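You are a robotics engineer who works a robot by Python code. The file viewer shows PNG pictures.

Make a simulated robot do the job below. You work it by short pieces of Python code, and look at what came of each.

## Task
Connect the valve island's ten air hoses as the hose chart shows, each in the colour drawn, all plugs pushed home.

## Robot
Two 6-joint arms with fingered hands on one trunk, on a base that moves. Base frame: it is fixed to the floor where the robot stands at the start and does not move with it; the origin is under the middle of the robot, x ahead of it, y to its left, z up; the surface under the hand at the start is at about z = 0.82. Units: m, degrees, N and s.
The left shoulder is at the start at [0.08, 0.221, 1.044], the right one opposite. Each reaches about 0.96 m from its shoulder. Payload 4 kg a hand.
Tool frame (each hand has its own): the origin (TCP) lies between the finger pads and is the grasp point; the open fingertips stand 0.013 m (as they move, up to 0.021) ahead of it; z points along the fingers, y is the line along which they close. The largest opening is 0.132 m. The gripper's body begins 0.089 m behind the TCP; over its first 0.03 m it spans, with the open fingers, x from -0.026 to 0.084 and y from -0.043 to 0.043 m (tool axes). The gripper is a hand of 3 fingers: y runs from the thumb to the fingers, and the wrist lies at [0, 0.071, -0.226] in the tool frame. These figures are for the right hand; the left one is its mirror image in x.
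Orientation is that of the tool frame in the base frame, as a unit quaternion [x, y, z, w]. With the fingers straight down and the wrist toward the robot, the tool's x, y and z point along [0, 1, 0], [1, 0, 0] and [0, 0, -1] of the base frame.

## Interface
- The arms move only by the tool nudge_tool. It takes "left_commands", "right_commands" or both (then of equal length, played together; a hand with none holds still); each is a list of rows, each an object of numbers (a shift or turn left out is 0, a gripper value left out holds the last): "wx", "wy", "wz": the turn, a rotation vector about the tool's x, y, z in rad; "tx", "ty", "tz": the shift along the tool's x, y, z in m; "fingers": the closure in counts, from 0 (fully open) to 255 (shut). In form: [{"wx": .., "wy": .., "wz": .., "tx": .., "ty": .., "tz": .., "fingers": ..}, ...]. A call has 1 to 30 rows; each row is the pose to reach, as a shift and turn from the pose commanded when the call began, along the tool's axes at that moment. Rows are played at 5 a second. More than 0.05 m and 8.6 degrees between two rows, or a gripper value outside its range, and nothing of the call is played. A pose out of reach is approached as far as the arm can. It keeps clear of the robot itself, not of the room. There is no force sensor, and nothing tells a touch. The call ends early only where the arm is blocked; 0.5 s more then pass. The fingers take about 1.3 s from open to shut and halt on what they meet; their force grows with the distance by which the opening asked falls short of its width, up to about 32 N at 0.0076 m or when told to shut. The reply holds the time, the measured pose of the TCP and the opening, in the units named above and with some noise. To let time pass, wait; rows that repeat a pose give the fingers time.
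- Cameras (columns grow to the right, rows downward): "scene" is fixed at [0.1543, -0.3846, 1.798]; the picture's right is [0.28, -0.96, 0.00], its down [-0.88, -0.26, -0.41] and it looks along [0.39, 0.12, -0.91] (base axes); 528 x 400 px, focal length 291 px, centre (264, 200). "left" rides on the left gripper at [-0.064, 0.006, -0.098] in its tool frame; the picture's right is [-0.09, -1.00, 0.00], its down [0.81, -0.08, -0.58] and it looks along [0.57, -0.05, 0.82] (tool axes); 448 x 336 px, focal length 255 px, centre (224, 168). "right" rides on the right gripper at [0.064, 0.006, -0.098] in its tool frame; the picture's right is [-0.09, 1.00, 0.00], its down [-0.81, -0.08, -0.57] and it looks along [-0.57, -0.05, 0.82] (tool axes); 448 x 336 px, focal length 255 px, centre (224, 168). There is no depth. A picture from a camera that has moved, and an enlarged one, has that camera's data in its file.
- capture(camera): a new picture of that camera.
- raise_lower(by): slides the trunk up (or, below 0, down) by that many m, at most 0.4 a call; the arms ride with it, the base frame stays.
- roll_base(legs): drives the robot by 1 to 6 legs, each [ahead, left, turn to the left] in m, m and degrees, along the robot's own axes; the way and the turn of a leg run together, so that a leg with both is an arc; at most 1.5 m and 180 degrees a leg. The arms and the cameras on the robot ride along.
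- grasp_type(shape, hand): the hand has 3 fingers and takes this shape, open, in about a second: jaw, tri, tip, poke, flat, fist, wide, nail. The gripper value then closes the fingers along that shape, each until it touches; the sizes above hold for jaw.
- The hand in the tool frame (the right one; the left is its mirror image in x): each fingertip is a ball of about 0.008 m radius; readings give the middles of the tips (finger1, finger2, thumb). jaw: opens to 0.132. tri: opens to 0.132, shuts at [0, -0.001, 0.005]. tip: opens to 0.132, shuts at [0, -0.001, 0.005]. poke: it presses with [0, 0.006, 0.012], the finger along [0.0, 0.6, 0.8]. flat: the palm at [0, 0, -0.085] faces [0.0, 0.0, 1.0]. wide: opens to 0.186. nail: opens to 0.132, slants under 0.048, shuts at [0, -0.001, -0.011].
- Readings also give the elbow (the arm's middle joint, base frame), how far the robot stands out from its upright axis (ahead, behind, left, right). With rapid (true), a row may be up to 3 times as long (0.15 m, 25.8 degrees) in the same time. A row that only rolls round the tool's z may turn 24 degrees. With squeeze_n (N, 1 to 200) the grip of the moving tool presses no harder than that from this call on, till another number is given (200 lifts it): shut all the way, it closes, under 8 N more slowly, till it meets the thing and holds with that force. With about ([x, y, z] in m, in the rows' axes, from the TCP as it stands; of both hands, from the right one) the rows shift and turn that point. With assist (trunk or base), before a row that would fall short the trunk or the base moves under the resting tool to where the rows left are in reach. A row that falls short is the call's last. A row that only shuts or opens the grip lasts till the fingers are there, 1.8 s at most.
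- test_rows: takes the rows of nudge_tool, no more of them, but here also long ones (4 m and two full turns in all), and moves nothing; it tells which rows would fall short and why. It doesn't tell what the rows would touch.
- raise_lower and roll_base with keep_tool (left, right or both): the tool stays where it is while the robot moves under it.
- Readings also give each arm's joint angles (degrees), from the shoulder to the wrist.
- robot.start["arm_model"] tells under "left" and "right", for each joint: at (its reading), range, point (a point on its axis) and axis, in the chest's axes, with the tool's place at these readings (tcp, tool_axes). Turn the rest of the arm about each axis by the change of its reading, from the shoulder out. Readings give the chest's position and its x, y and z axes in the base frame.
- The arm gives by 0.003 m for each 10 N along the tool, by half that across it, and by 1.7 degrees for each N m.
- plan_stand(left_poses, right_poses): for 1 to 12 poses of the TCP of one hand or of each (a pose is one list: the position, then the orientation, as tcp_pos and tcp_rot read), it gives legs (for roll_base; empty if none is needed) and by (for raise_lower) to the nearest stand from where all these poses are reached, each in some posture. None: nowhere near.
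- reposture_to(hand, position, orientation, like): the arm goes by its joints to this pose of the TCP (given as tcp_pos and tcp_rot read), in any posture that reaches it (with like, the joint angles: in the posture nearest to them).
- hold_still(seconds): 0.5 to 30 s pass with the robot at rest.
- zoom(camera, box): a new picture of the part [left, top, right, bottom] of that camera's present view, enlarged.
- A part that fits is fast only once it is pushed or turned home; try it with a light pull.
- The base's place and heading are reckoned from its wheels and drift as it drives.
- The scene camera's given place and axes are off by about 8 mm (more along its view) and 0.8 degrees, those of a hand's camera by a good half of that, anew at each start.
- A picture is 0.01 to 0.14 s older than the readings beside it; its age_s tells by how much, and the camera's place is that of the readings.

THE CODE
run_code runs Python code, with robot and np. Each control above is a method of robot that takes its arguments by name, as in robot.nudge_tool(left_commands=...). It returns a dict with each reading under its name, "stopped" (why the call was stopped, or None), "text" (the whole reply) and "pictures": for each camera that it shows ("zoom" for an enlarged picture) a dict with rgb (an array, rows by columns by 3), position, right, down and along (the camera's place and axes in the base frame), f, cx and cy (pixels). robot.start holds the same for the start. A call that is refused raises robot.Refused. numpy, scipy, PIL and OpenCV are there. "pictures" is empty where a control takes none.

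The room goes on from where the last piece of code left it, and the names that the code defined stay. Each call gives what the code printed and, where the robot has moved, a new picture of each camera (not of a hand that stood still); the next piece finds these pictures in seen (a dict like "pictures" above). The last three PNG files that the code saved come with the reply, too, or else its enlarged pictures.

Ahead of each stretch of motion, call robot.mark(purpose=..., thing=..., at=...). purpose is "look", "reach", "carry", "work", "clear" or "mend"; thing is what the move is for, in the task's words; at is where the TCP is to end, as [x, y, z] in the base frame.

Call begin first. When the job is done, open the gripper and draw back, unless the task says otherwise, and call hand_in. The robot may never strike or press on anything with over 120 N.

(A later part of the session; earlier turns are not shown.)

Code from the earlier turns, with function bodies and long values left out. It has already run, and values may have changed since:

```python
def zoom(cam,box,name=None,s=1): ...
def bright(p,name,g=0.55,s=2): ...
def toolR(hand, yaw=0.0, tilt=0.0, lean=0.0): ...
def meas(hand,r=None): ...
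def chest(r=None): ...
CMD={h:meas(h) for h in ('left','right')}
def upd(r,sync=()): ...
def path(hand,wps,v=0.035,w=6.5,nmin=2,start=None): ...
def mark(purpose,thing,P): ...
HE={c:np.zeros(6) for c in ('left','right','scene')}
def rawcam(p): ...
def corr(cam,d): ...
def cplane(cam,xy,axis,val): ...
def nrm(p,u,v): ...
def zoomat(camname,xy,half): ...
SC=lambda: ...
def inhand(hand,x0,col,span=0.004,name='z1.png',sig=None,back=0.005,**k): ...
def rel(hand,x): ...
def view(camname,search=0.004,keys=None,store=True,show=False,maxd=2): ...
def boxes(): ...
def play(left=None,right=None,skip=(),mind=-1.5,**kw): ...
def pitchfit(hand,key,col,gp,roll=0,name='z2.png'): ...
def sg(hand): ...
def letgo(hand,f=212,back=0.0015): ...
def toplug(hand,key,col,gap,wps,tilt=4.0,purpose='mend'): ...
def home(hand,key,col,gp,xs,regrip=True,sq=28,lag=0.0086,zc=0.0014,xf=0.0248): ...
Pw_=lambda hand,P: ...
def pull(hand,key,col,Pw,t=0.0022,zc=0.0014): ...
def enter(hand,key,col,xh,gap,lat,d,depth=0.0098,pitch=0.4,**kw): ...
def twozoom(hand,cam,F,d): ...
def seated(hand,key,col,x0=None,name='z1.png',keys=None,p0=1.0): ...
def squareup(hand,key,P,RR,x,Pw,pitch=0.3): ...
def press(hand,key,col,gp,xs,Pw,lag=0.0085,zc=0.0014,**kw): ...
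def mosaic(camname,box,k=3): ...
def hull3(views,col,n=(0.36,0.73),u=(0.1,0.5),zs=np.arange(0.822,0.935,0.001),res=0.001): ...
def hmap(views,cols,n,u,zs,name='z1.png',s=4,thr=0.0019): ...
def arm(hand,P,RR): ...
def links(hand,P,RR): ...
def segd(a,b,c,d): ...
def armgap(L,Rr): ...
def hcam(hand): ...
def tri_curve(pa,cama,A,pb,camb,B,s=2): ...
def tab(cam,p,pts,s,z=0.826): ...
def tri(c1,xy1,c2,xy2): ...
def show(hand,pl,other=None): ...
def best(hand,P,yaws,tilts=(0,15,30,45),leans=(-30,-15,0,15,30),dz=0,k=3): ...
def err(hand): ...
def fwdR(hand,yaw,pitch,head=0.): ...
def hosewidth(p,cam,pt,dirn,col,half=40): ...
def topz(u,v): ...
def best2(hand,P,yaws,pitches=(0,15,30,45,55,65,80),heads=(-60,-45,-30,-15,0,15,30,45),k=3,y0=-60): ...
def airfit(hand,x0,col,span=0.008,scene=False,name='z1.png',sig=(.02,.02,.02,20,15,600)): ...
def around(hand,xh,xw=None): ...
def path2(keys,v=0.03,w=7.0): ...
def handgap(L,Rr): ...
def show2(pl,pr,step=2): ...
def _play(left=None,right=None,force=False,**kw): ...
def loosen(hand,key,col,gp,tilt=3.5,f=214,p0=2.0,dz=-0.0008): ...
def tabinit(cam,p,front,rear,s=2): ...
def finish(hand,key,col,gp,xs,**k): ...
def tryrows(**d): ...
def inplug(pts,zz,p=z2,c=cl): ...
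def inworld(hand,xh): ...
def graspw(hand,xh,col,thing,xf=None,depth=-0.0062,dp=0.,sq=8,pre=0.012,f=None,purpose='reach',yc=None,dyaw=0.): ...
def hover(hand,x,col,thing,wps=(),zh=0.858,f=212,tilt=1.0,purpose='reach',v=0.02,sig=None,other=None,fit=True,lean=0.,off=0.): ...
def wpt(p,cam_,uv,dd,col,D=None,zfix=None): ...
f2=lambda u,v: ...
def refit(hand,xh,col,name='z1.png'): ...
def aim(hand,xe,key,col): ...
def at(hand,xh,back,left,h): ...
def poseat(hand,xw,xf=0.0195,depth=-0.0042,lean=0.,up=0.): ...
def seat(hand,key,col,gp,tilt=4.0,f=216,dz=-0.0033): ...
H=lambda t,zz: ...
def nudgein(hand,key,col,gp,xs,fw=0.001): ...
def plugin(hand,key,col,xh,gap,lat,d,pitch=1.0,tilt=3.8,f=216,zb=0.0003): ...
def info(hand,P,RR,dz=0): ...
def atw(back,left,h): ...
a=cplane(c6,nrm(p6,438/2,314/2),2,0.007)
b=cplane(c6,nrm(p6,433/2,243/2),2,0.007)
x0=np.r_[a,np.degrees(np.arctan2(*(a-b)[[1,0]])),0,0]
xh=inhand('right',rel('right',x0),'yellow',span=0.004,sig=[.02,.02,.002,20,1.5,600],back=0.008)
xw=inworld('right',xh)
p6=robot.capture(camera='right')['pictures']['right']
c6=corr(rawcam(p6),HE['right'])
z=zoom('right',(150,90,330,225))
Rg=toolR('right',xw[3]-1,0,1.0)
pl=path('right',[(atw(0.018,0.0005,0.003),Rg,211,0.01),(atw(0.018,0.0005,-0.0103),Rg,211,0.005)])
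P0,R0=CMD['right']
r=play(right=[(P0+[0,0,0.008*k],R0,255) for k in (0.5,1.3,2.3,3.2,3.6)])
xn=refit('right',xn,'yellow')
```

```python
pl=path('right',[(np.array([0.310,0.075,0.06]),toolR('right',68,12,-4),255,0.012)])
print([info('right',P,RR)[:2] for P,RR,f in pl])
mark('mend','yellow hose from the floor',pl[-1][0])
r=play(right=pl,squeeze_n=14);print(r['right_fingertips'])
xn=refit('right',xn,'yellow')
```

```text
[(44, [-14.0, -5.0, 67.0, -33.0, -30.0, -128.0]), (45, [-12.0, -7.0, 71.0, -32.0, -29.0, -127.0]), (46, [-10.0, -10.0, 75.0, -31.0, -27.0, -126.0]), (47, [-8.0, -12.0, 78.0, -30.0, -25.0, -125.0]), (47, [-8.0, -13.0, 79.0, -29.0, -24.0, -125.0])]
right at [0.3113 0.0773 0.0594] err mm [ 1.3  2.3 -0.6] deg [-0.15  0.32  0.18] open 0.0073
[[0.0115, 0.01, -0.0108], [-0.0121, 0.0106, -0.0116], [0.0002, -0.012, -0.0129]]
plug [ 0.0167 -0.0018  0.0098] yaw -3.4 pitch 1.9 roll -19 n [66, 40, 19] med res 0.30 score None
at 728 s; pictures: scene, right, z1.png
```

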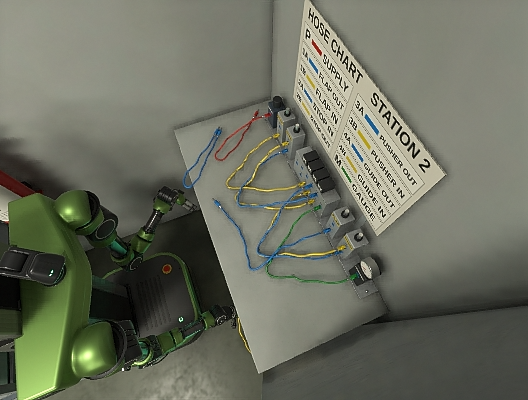

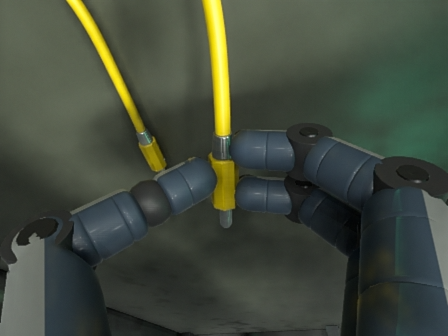

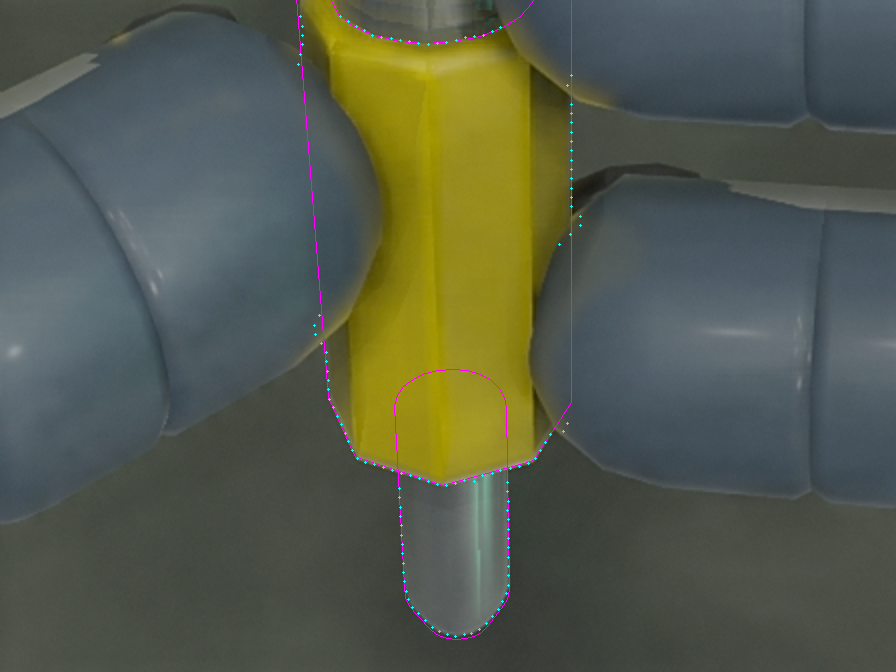

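```python
seq=[((0.295,0.035,0.11),48,26,-2),((0.28,-0.03,0.15),22,38,4),((0.275,-0.11,0.17),-5,45,8)]
pl=path('right',[(np.array(P),toolR('right',y,t,l),255,0.02) for P,y,t,l in seq],w=5)
for P,RR,f in pl[::2]+[pl[-1]]: print(P.round(3),info('right',P,RR))
print(tryrows(right=pl))
```

```text
[0.309 0.072 0.065] (48, [-7.0, -14.0, 80.0, -28.0, -24.0, -124.0], 'elbow', [-0.09, 0.03, 0.45], 'wrist', [0.21, 0.06, 0.28])
[0.303 0.058 0.085] (48, [-2.0, -18.0, 86.0, -25.0, -24.0, -122.0], 'elbow', [-0.11, 0.03, 0.46], 'wrist', [0.19, 0.04, 0.29])
[0.297 0.04  0.105] (45, [3.0, -21.0, 91.0, -20.0, -24.0, -120.0], 'elbow', [-0.13, 0.04, 0.46], 'wrist', [0.18, 0.02, 0.31])
[0.291 0.021 0.122] (42, [8.0, -24.0, 95.0, -19.0, -24.0, -115.0], 'elbow', [-0.15, 0.05, 0.47], 'wrist', [0.16, 0.0, 0.32])
[ 0.285 -0.001  0.136] (40, [14.0, -26.0, 97.0, -19.0, -24.0, -110.0], 'elbow', [-0.16, 0.06, 0.47], 'wrist', [0.14, -0.01, 0.33])
[ 0.281 -0.025  0.148] (39, [19.0, -27.0, 99.0, -18.0, -24.0, -105.0], 'elbow', [-0.16, 0.08, 0.47], 'wrist', [0.13, -0.03, 0.33])
[ 0.278 -0.05   0.157] (38, [22.0, -28.0, 100.0, -25.0, -24.0, -93.0], 'elbow', [-0.17, 0.09, 0.48], 'wrist', [0.12, -0.03, 0.33])
[ 0.276 -0.077  0.164] (37, [25.0, -29.0, 101.0, -32.0, -26.0, -79.0], 'elbow', [-0.17, 0.1, 0.48], 'wrist', [0.12, -0.04, 0.34])
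[ 0.275 -0.104  0.169] (38, [27.0, -28.0, 101.0, -37.0, -29.0, -69.0], 'elbow', [-0.16, 0.1, 0.48], 'wrist', [0.12, -0.05, 0.34])
[ 0.275 -0.11   0.17 ] (38, [28.0, -28.0, 101.0, -38.0, -30.0, -67.0], 'elbow', [-0.16, 0.1, 0.47], 'wrist', [0.12, -0.05, 0.34])
right hand would fall short: row 10, 11, 12, 13, 14, 15, 16, 17, 18 (row 10: the arm would meet the robot's body; short by 0.003 m and 1.0 degrees; the last pose is in reach with the trunk moved by 0.1 m; with assist the robot looks for a place from which the rows are in reach)
right fingertips at the last pose, as now bent (base frame): [[0.088, -0.263, 0.171], [0.097, -0.278, 0.188], [0.073, -0.282, 0.177]]
at 728 s; pictures: scene
```

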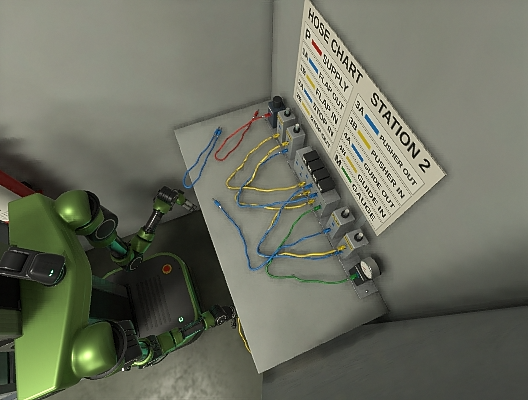

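```python
pl=path('right',[(np.array([0.275,0.03,0.085]),toolR('right',44,23,3),255,0.015)],w=5)
print([info('right',P,RR)[:2] for P,RR,f in pl[-1:]]);t=tryrows(right=pl);print(t)
if t.startswith('every row'):
    mark('mend','yellow hose from the floor',pl[-1][0]+[0,0,0.4])
    r=play(right=pl);print(r['right_fingertips'])
    xn=refit('right',xn,'yellow')
```

```text
[(45, [6.0, -21.0, 89.0, -20.0, -28.0, -116.0])]
every row is in reach
right fingertips at the last pose, as now bent (base frame): [[0.184, -0.183, 0.091], [0.206, -0.185, 0.101], [0.192, -0.206, 0.096]]
right at [0.2756 0.0321 0.0863] err mm [0.6 2.1 1.3] deg [-0.16 -0.07 -0.03] open 0.0073
[[0.0115, 0.01, -0.0108], [-0.0121, 0.0106, -0.0116], [0.0002, -0.012, -0.0129]]
plug [ 0.017  -0.0018  0.0095] yaw -3.3 pitch 2.2 roll -18 n [68, 40, 19] med res 0.37 score None
at 730 s; pictures: scene, right, z1.png
```

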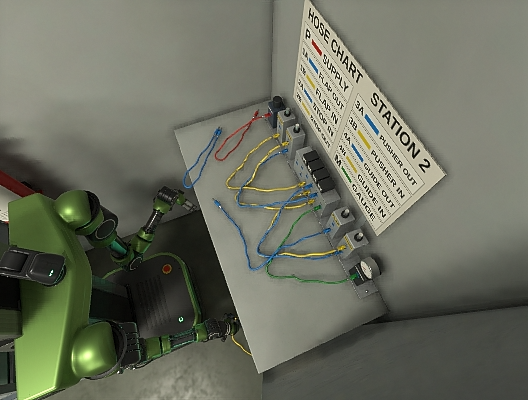

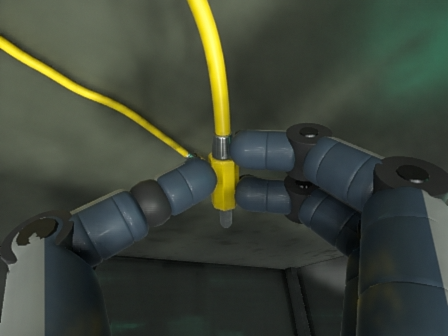

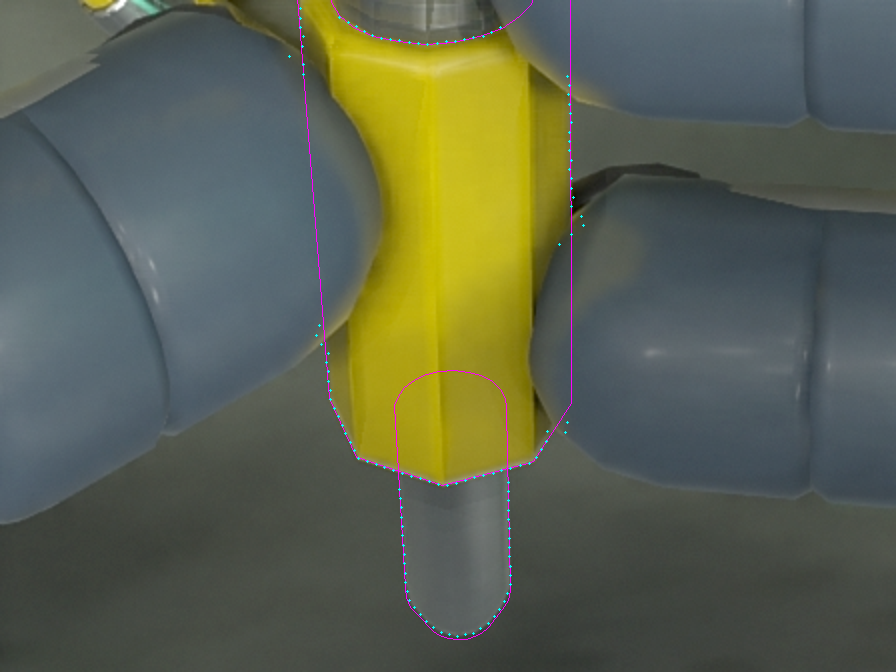

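```python
mark('mend','yellow hose from the floor',CMD['right'][0]+[0,0,0.4])
r=robot.raise_lower(by=0.4);upd(r,('left','right'));print(r['right_fingertips'],chest()[0],meas('right')[0])
xn=refit('right',xn,'yellow')
p=robot.capture(camera='scene')['pictures']['scene']
z=zoom('scene',(150,260,310,380),'z2.png',1.6)
```

```text
[[0.0115, 0.01, -0.0108], [-0.0116, 0.0104, -0.0125], [-0.0001, -0.0132, -0.0112]] [-0.1091  0.2533  1.2237] [0.2772 0.0322 0.4851]
plug [ 0.0177 -0.0025  0.0099] yaw -4.2 pitch 6.4 roll -17 n [66, 43, 0] med res 0.27 score None
at 736 s; pictures: scene, right, left, z1.png, z2.png
```

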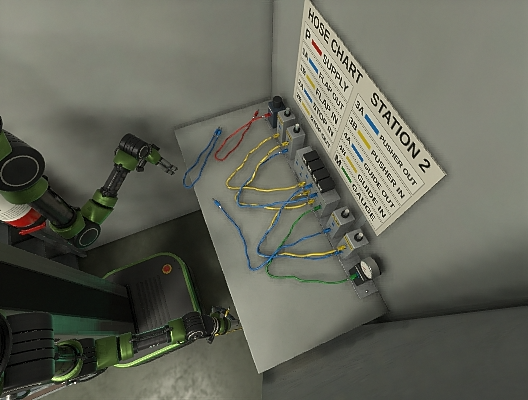

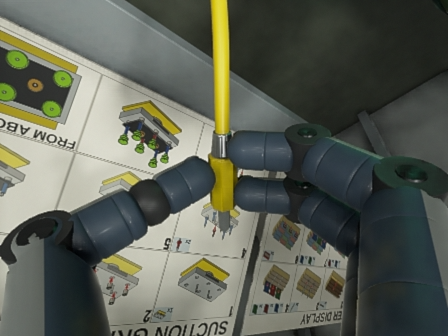

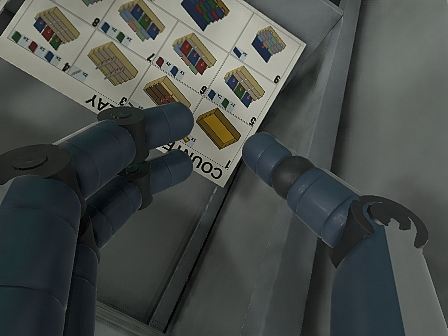

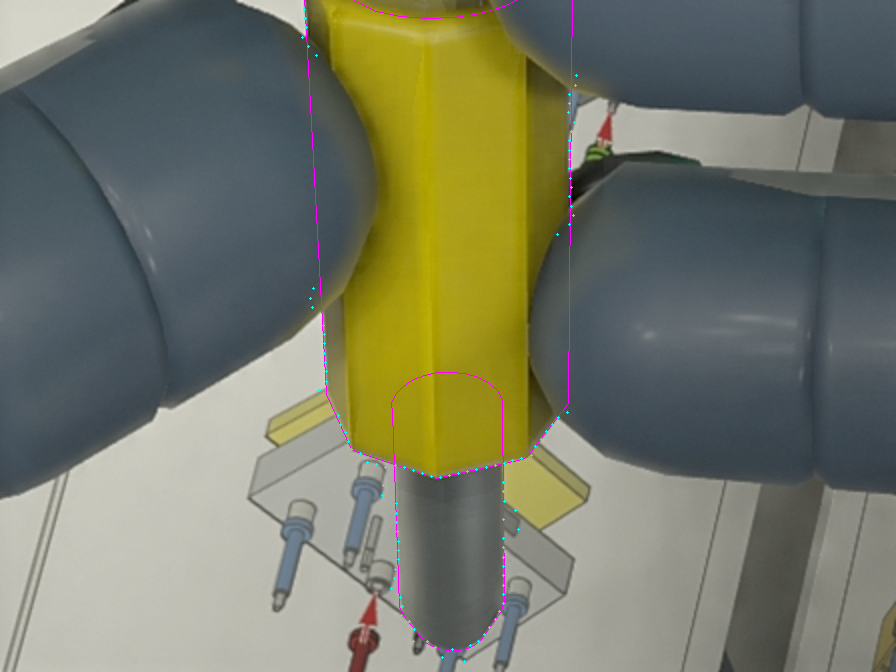

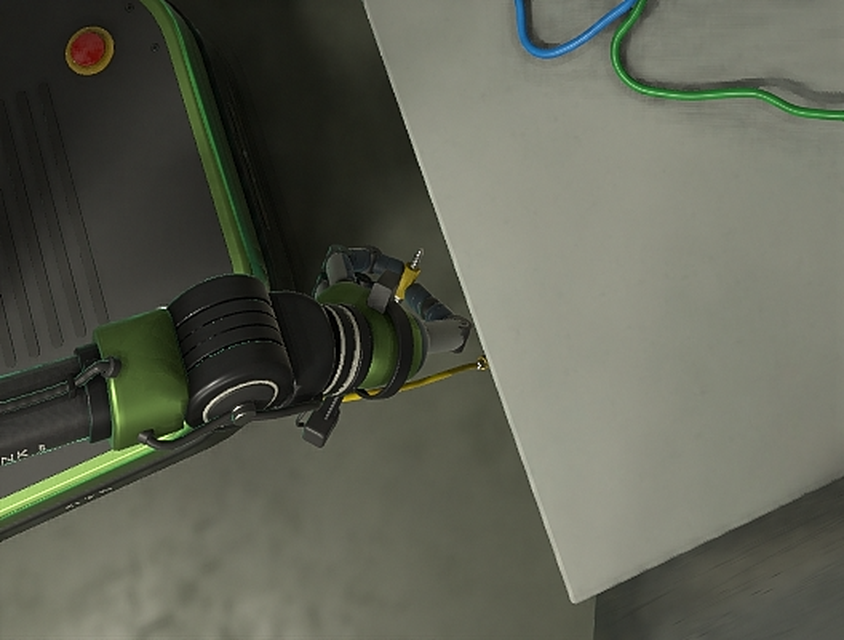

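```python
seq=[((0.285,0.0,0.49),18,30,3),((0.295,-0.04,0.505),-20,42,8)]
pl=path('right',[(np.array(P),toolR('right',y,t,l),255,0.015) for P,y,t,l in seq],w=5)
for P,RR,f in pl[::3]+[pl[-1]]: print(P.round(3),info('right',P,RR))
t=tryrows(right=pl);print(t)
if t.startswith('every row'):
    mark('mend','yellow hose from the floor',pl[-1][0]+[0,0,0.36])
    r=play(right=pl);print(r['right_fingertips'])
    xn=refit('right',xn,'yellow')
    z=zoom('scene',(130,260,310,395),'z2.png',1.6)
```

```text
[0.278 0.03  0.485] (45, [5.0, -21.0, 88.0, -24.0, -28.0, -111.0], 'elbow', [-0.13, 0.04, 0.86], 'wrist', [0.17, 0.01, 0.7])
[0.282 0.014 0.487] (44, [4.0, -22.0, 88.0, -38.0, -31.0, -87.0], 'elbow', [-0.14, 0.04, 0.86], 'wrist', [0.16, 0.02, 0.69])
[ 0.286 -0.002  0.491] (44, [2.0, -22.0, 88.0, -48.0, -37.0, -64.0], 'elbow', [-0.14, 0.04, 0.86], 'wrist', [0.16, 0.02, 0.69])
[ 0.289 -0.017  0.495] (44, [-1.0, -22.0, 87.0, -55.0, -45.0, -45.0], 'elbow', [-0.14, 0.03, 0.86], 'wrist', [0.16, 0.03, 0.68])
[ 0.293 -0.031  0.5  ] (45, [-4.0, -21.0, 86.0, -56.0, -55.0, -29.0], 'elbow', [-0.13, 0.03, 0.86], 'wrist', [0.16, 0.05, 0.68])
[ 0.295 -0.04   0.505] (46, [-7.0, -20.0, 85.0, -55.0, -62.0, -19.0], 'elbow', [-0.12, 0.02, 0.86], 'wrist', [0.17, 0.06, 0.68])
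[ 0.295 -0.04   0.505] (46, [-7.0, -20.0, 85.0, -55.0, -62.0, -19.0], 'elbow', [-0.12, 0.02, 0.86], 'wrist', [0.17, 0.06, 0.68])
every row is in reach
right fingertips at the last pose, as now bent (base frame): [[0.157, -0.235, 0.508], [0.161, -0.252, 0.524], [0.137, -0.25, 0.513]]
right at [ 0.2942 -0.04    0.5059] err mm [-0.8  0.   0.9] deg [0.3  0.08 0.05] open 0.0063
[[0.0113, 0.0087, -0.0112], [-0.0123, 0.009, -0.0109], [-0.0001, -0.0132, -0.0112]]
plug [ 0.0171 -0.0023  0.01  ] yaw -3.7 pitch 6.2 roll -18 n [75, 43, 13] med res 0.32 score None
at 739 s; pictures: scene, right, z1.png, z2.png
```

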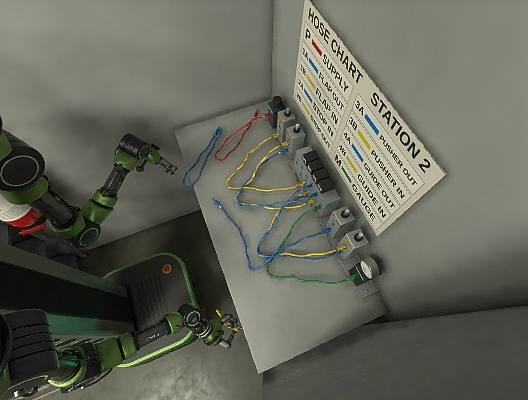

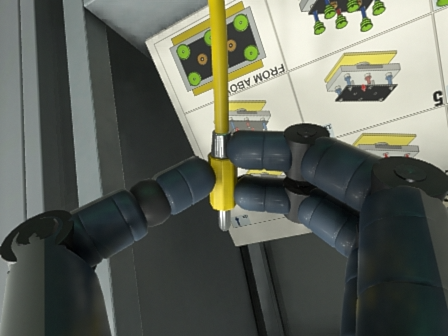

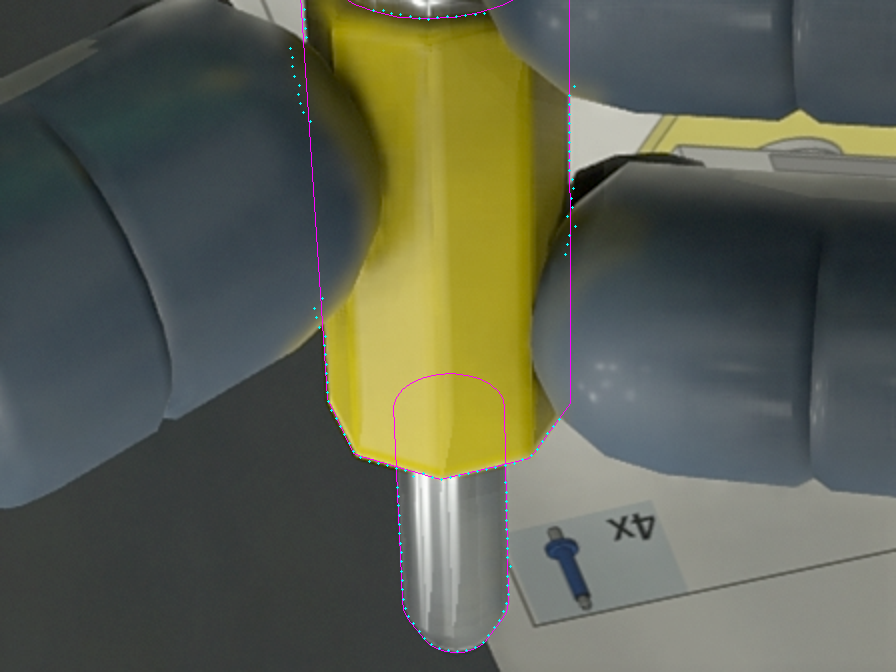

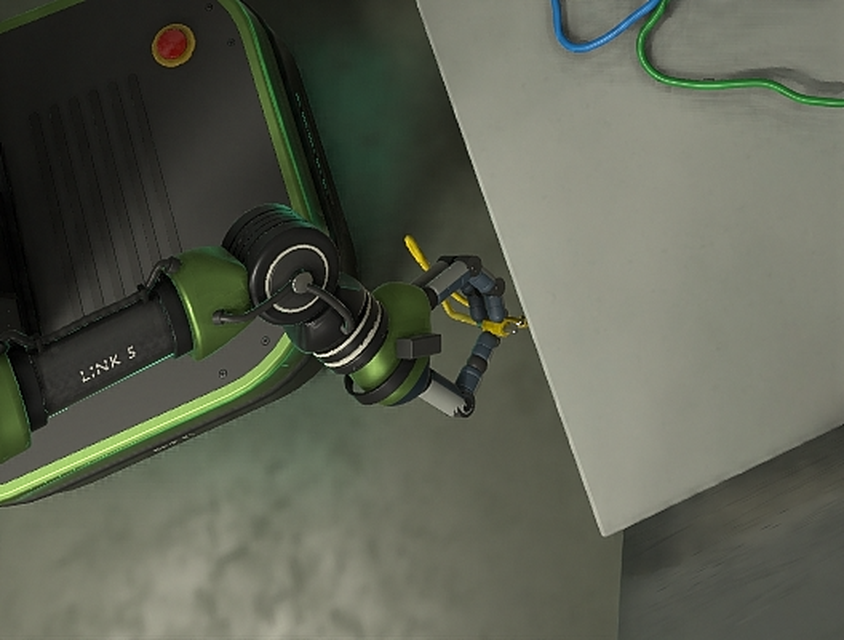

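```python
r=robot.raise_lower(by=0.355);upd(r,('left','right'));print(r['right_fingertips'],chest()[0],meas('right')[0])
xn=refit('right',xn,'yellow')
p=robot.capture(camera='scene')['pictures']['scene']
z=zoom('scene',(130,260,310,395),'z2.png',1.6)
```

```text
[[0.0113, 0.0087, -0.0112], [-0.0123, 0.009, -0.0109], [-0.0001, -0.0132, -0.0112]] [-0.1095  0.2525  1.5778] [ 0.2944 -0.0399  0.861 ]
plug [ 0.0175 -0.0026  0.0099] yaw -3.6 pitch 9.0 roll 20 n [72, 46, 0] med res 0.25 score None
at 750 s; pictures: scene, right, left, z1.png, z2.png
```

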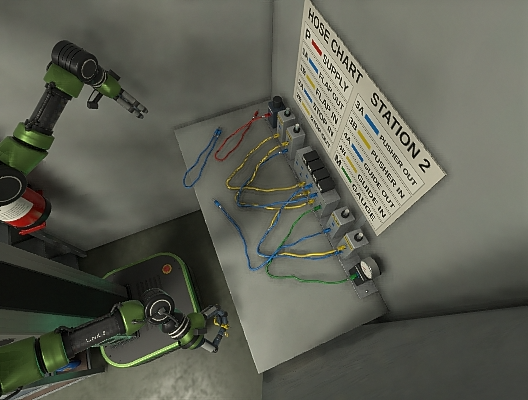

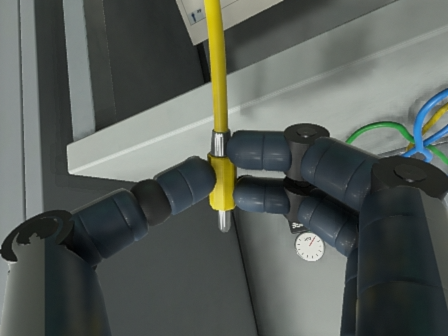

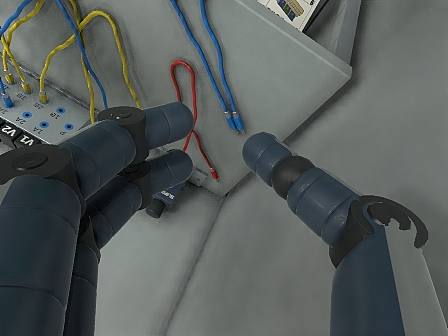

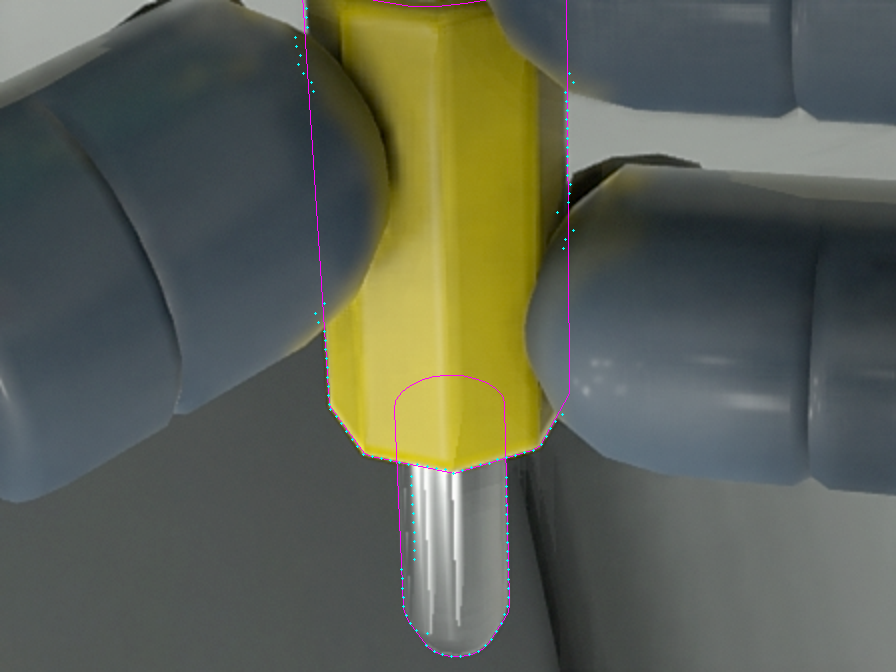

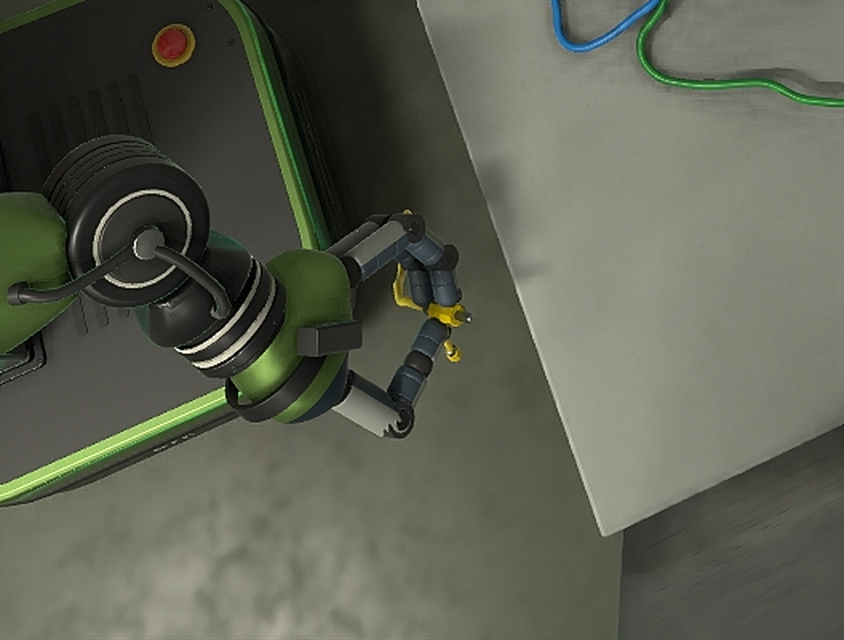

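```python
cs=SC()
for a in [(452,352),(408,213),(397,290)]:
    print(a,[cplane(cs,nrm(z,a[0]/1.6,a[1]/1.6),2,zz).round(3) for zz in (0.3,0.4,0.55)])
zt=zoomat('scene',nrm(z,440/1.6,310/1.6),0.1);bright(zt,'z2.png',0.8,2)
def tst(seq,v=0.03,w=6,step=3,hand='right',dz=0):
    pl=path(hand,[(np.array(s[0]),toolR(hand,*s[1:4]),255,s[4] if len(s)>4 else v) for s in seq],w=w)
    for P,RR,f in pl[::step]+[pl[-1]]: print(P.round(3),info(hand,P,RR,dz))
    print(len(pl),tryrows(**{hand:pl}).splitlines()[0]);return pl
pl=tst([((0.325,-0.08,0.92),-38,62,5),((0.345,-0.11,1.10),-45,75,0),((0.36,-0.11,1.30),-45,78,0),((0.39,-0.09,1.40),-42,78,0)])
```

```text
(452, 352) [array([ 0.23 , -0.032,  0.3  ]), array([ 0.241, -0.037,  0.4  ]), array([ 0.256, -0.046,  0.55 ])]
(408, 213) [array([0.233, 0.11 , 0.3  ]), array([0.243, 0.095, 0.4  ]), array([0.259, 0.072, 0.55 ])]
(397, 290) [array([0.198, 0.044, 0.3  ]), array([0.211, 0.034, 0.4  ]), array([0.23 , 0.017, 0.55 ])]
[ 0.297 -0.044  0.863] (46, [-8.0, -20.0, 85.0, -56.0, -64.0, -16.0], 'elbow', [-0.12, 0.02, 1.21], 'wrist', [0.17, 0.06, 1.04])
[ 0.317 -0.069  0.894] (39, [-12.0, -16.0, 81.0, -63.0, -76.0, 1.0], 'elbow', [-0.1, 0.02, 1.21], 'wrist', [0.19, 0.08, 1.03])
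[ 0.33  -0.089  0.949] (28, [-14.0, -14.0, 83.0, -68.0, -87.0, 7.0], 'elbow', [-0.09, 0.02, 1.21], 'wrist', [0.21, 0.09, 1.05])
[ 0.34  -0.106  1.042] (21, [-13.0, -15.0, 96.0, -74.0, -94.0, -1.0], 'elbow', [-0.09, 0.02, 1.21], 'wrist', [0.23, 0.09, 1.12])
[ 0.348 -0.11   1.134] (16, [-13.0, -15.0, 109.0, -79.0, -99.0, -11.0], 'elbow', [-0.09, 0.02, 1.21], 'wrist', [0.24, 0.09, 1.19])
[ 0.353 -0.11   1.224] (14, [-13.0, -13.0, 121.0, -83.0, -101.0, -25.0], 'elbow', [-0.08, 0.02, 1.2], 'wrist', [0.25, 0.1, 1.28])
[ 0.362 -0.11   1.311] (13, [-13.0, -8.0, 131.0, -87.0, -102.0, -40.0], 'elbow', [-0.04, 0.03, 1.2], 'wrist', [0.25, 0.1, 1.36])
[ 0.386 -0.093  1.389] (12, [-14.0, 3.0, 135.0, -89.0, -102.0, -55.0], 'elbow', [0.02, 0.05, 1.21], 'wrist', [0.27, 0.11, 1.44])
[ 0.39 -0.09  1.4 ] (12, [-15.0, 5.0, 135.0, -89.0, -102.0, -57.0], 'elbow', [0.03, 0.05, 1.21], 'wrist', [0.27, 0.11, 1.45])
23 every row is in reach
at 750 s; pictures: scene, z2.png
```

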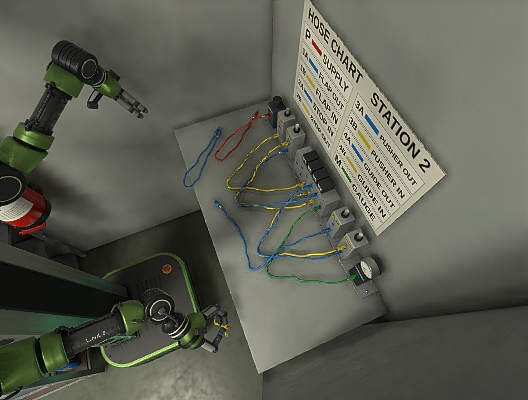

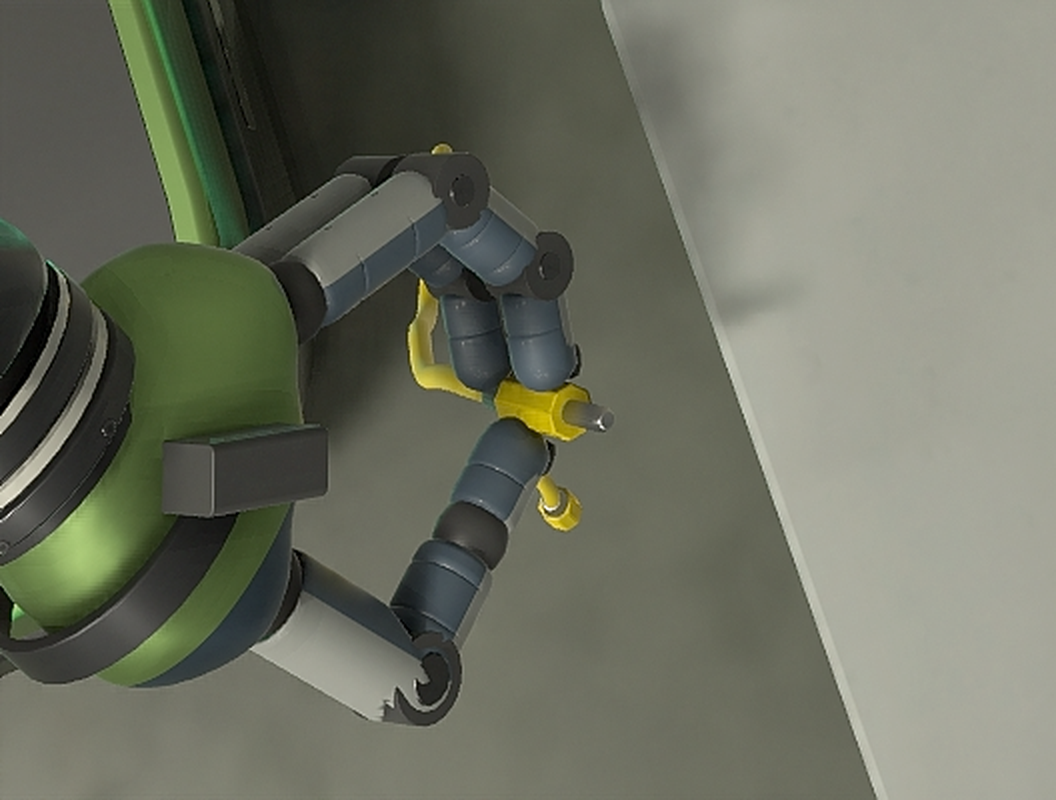

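```python
pl=tst([((0.320,-0.075,0.92),-36,62,5,0.02),((0.338,-0.10,1.10),-42,73,0),((0.352,-0.10,1.32),-42,74,0)],step=6)
mark('mend','yellow hose onto the bench',pl[-1][0])
r=play(right=pl);print(r['right_fingertips'])
xn=refit('right',xn,'yellow')
p=robot.capture(camera='scene')['pictures']['scene'];bright(p,'sc.png',0.7,2)
z=zoom('scene',(150,260,330,395),'z2.png',1.6)
```

```text
[ 0.297 -0.044  0.864] (46, [-8.0, -20.0, 85.0, -56.0, -64.0, -16.0], 'elbow', [-0.12, 0.02, 1.21], 'wrist', [0.17, 0.06, 1.04])
[ 0.325 -0.084  0.955] (29, [-15.0, -16.0, 86.0, -68.0, -86.0, 6.0], 'elbow', [-0.1, 0.02, 1.21], 'wrist', [0.2, 0.09, 1.06])
[ 0.341 -0.1    1.138] (17, [-14.0, -17.0, 113.0, -78.0, -98.0, -15.0], 'elbow', [-0.11, 0.01, 1.21], 'wrist', [0.23, 0.1, 1.2])
[ 0.351 -0.1    1.308] (12, [-14.0, -9.0, 135.0, -84.0, -103.0, -45.0], 'elbow', [-0.05, 0.03, 1.2], 'wrist', [0.24, 0.1, 1.37])
[ 0.352 -0.1    1.32 ] (11, [-14.0, -8.0, 136.0, -84.0, -103.0, -47.0], 'elbow', [-0.05, 0.03, 1.2], 'wrist', [0.24, 0.1, 1.38])
20 every row is in reach
right at [ 0.3512 -0.1001  1.3202] err mm [-0.8 -0.1  0.2] deg [0.11 0.12 0.16] open 0.0056
[[0.0113, 0.0087, -0.0112], [-0.0123, 0.009, -0.0109], [-0.0001, -0.0119, -0.013]]
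plug [ 0.0175 -0.0028  0.0086] yaw -3.6 pitch 5.9 roll 18 n [60, 44, 1] med res 0.14 score None
at 757 s; pictures: scene, right, z1.png, sc.png, z2.png
```

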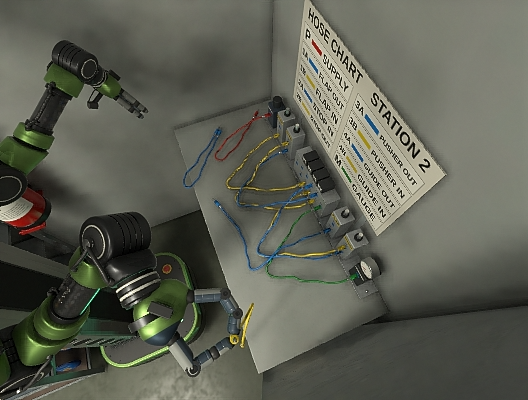

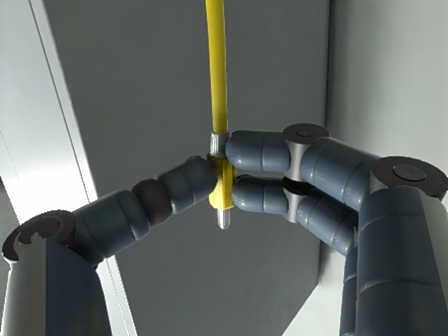

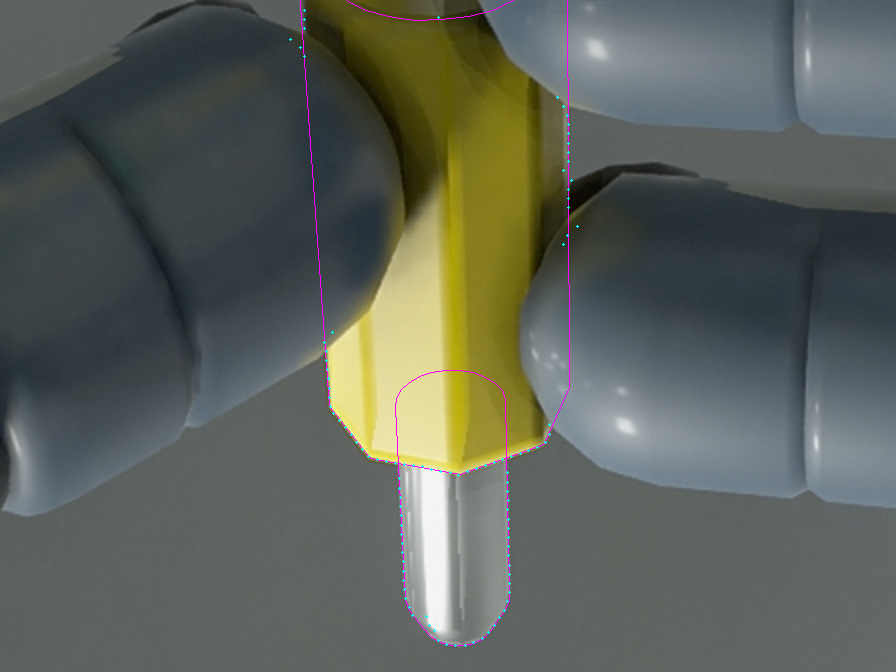

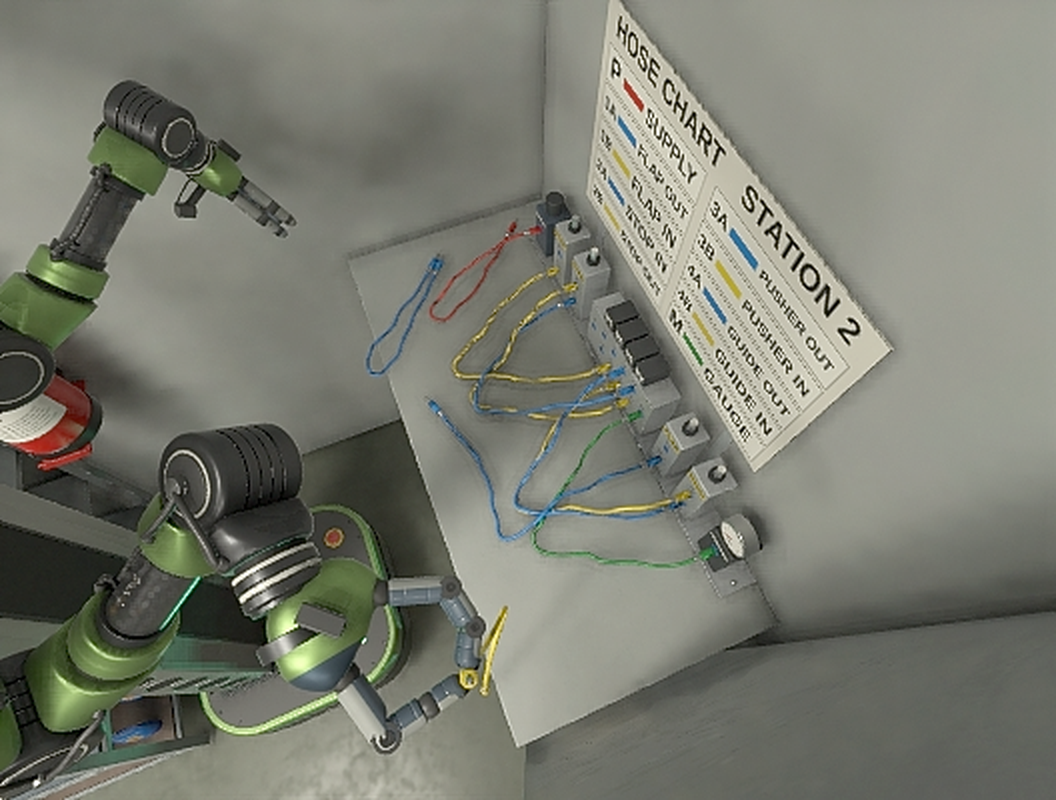

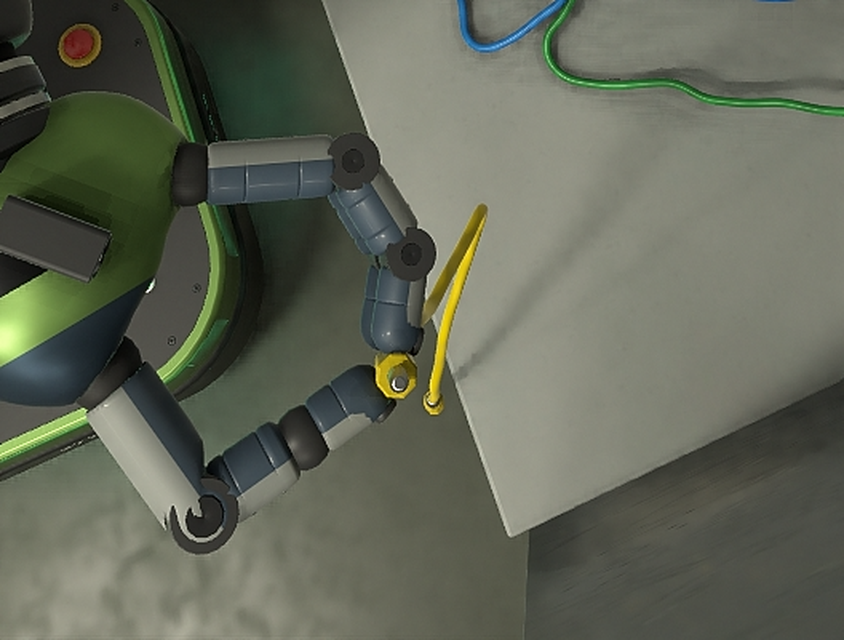

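```python
mark('mend','yellow hose onto the bench',CMD['right'][0]+[0.19,0,0])
r=robot.roll_base(legs=[[0.188,0,0]]);upd(r,('left','right'))
print(r['robot x, y, heading'],chest()[0],meas('left')[0],meas('right')[0],r['right_fingertips'])
xn=refit('right',xn,'yellow')
p=robot.capture(camera='scene')['pictures']['scene'];bright(p,'sc.png',0.7,2)
z=zoom('scene',(200,110,360,230),'z2.png',2)
```

```text
[0.2445, 0.0998, -51.4] [0.0764 0.252  1.5779] [0.4613 0.6513 1.0764] [ 0.5366 -0.1004  1.3207] [[0.0113, 0.0087, -0.0112], [-0.0123, 0.009, -0.0109], [0.0001, -0.0116, -0.0122]]
plug [ 0.0175 -0.0028  0.0085] yaw -3.7 pitch 6.1 roll 17 n [57, 44, 11] med res 0.39 score None
at 761 s; pictures: scene, right, left, z1.png, sc.png, z2.png
```

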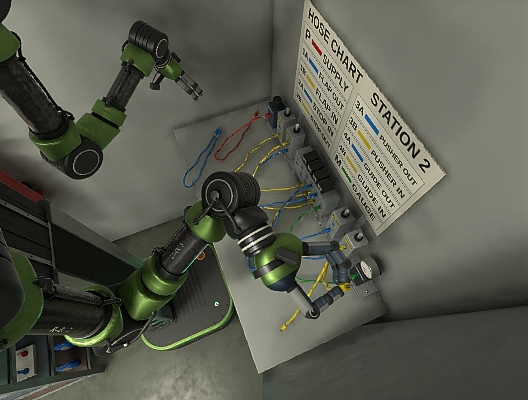

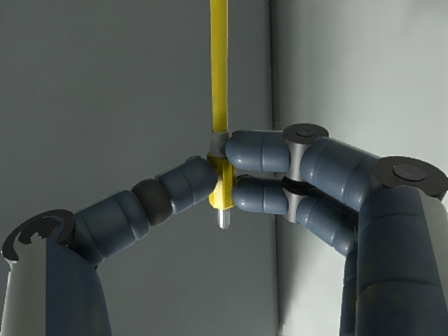

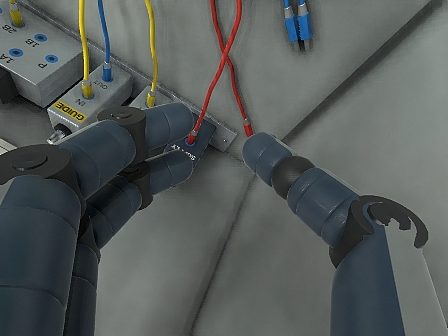

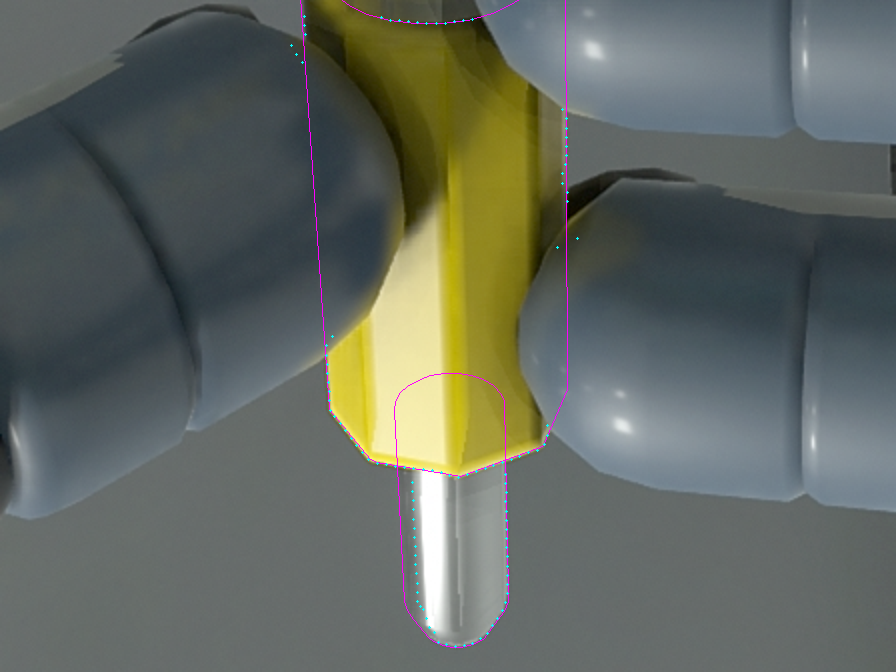

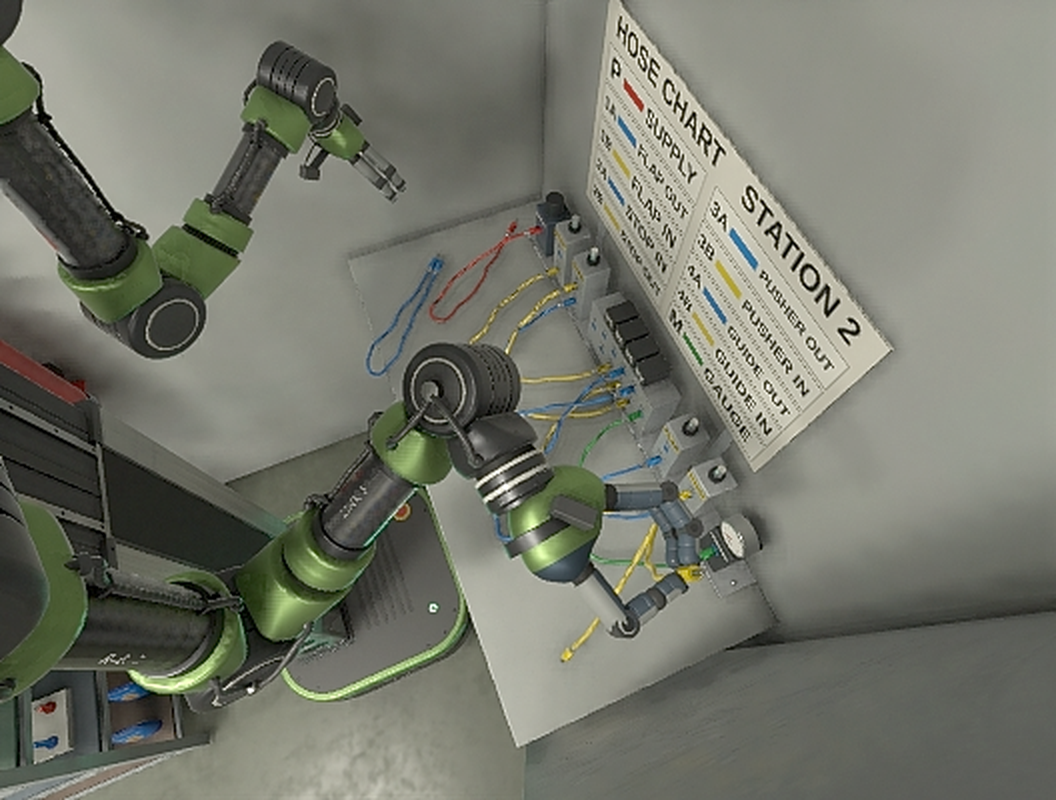

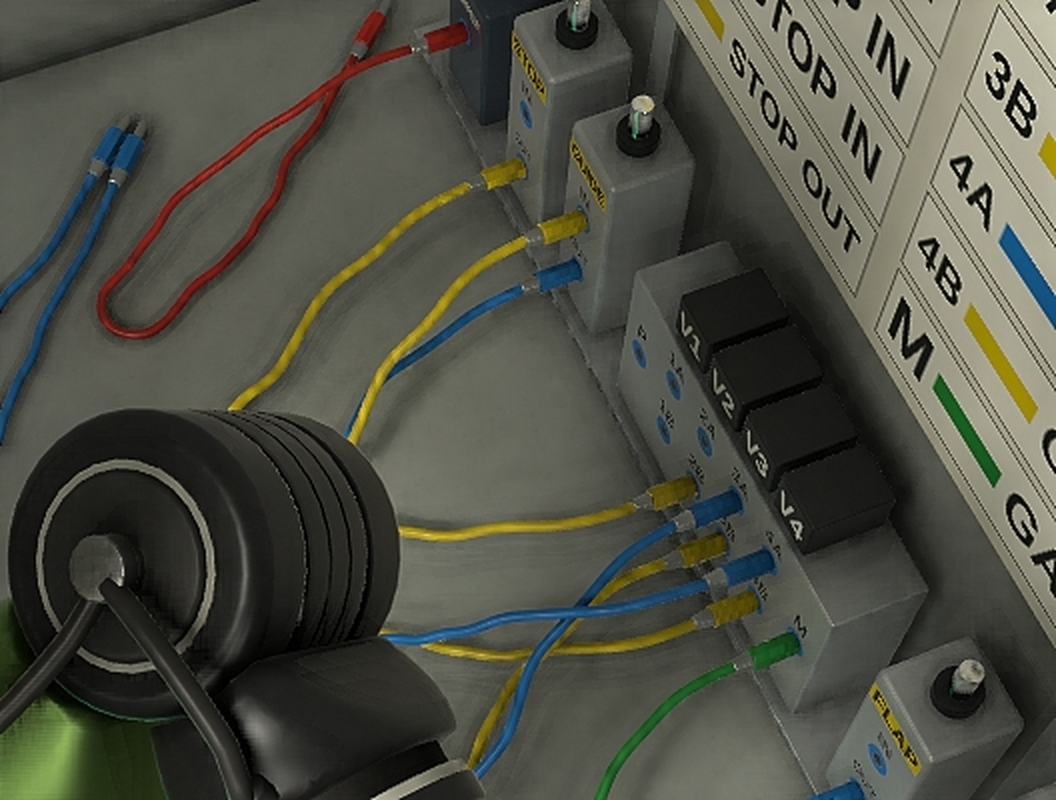

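```python
tab(cs,p,[(566,657),(655,525)],2,0.828);tab(cs,p,[(566,657)],2,0.88);tab(cs,p,[(655,525)],2,1.05)
zt=zoomat('scene',nrm(p,300,300),0.16);bright(zt,'z1.png',0.8,2)
print('triangle');tab(cs,z,[(500,430),(430,450),(560,440),(400,532),(500,528),(570,523),(352,440),(400,365),(450,325)],2,0.83)
vs=view('scene',0.004,show=True,store=False);vl=view('left',0.008,show=True,store=False)
```

```text
(566, 657) [ 0.451 -0.114  0.828]
(655, 525) [0.673 0.011 0.828]
(566, 657) [ 0.448 -0.114  0.88 ]
(655, 525) [ 0.608 -0.018  1.05 ]
triangle
(500, 430) [0.652 0.39  0.83 ]
(430, 450) [0.609 0.394 0.83 ]
(560, 440) [0.681 0.37  0.83 ]
(400, 532) [0.572 0.351 0.83 ]
(500, 528) [0.626 0.331 0.83 ]
(570, 523) [0.664 0.318 0.83 ]
(352, 440) [0.57  0.418 0.83 ]
(400, 365) [0.615 0.454 0.83 ]
(450, 325) [0.654 0.468 0.83 ]
scene {'GUIDE OUT': [-0.07, -0.18, 8.247, 64], 'FLAP OUT': [0.02, -0.57, 8.44, 61], '3A': [-0.3, -0.5, 8.471, 56], '4A': [-0.36, -0.53, 8.478, 47]}
left {'P': [-1.01, 1.42, 8.541, 118], 'GUIDE OUT': [-0.93, 1.61, 8.527, 87], '1A': [-1.03, 1.27, 8.555, 115], '1B': [-0.93, 1.37, 8.541, 116]}
at 761 s; pictures: z1.png
```

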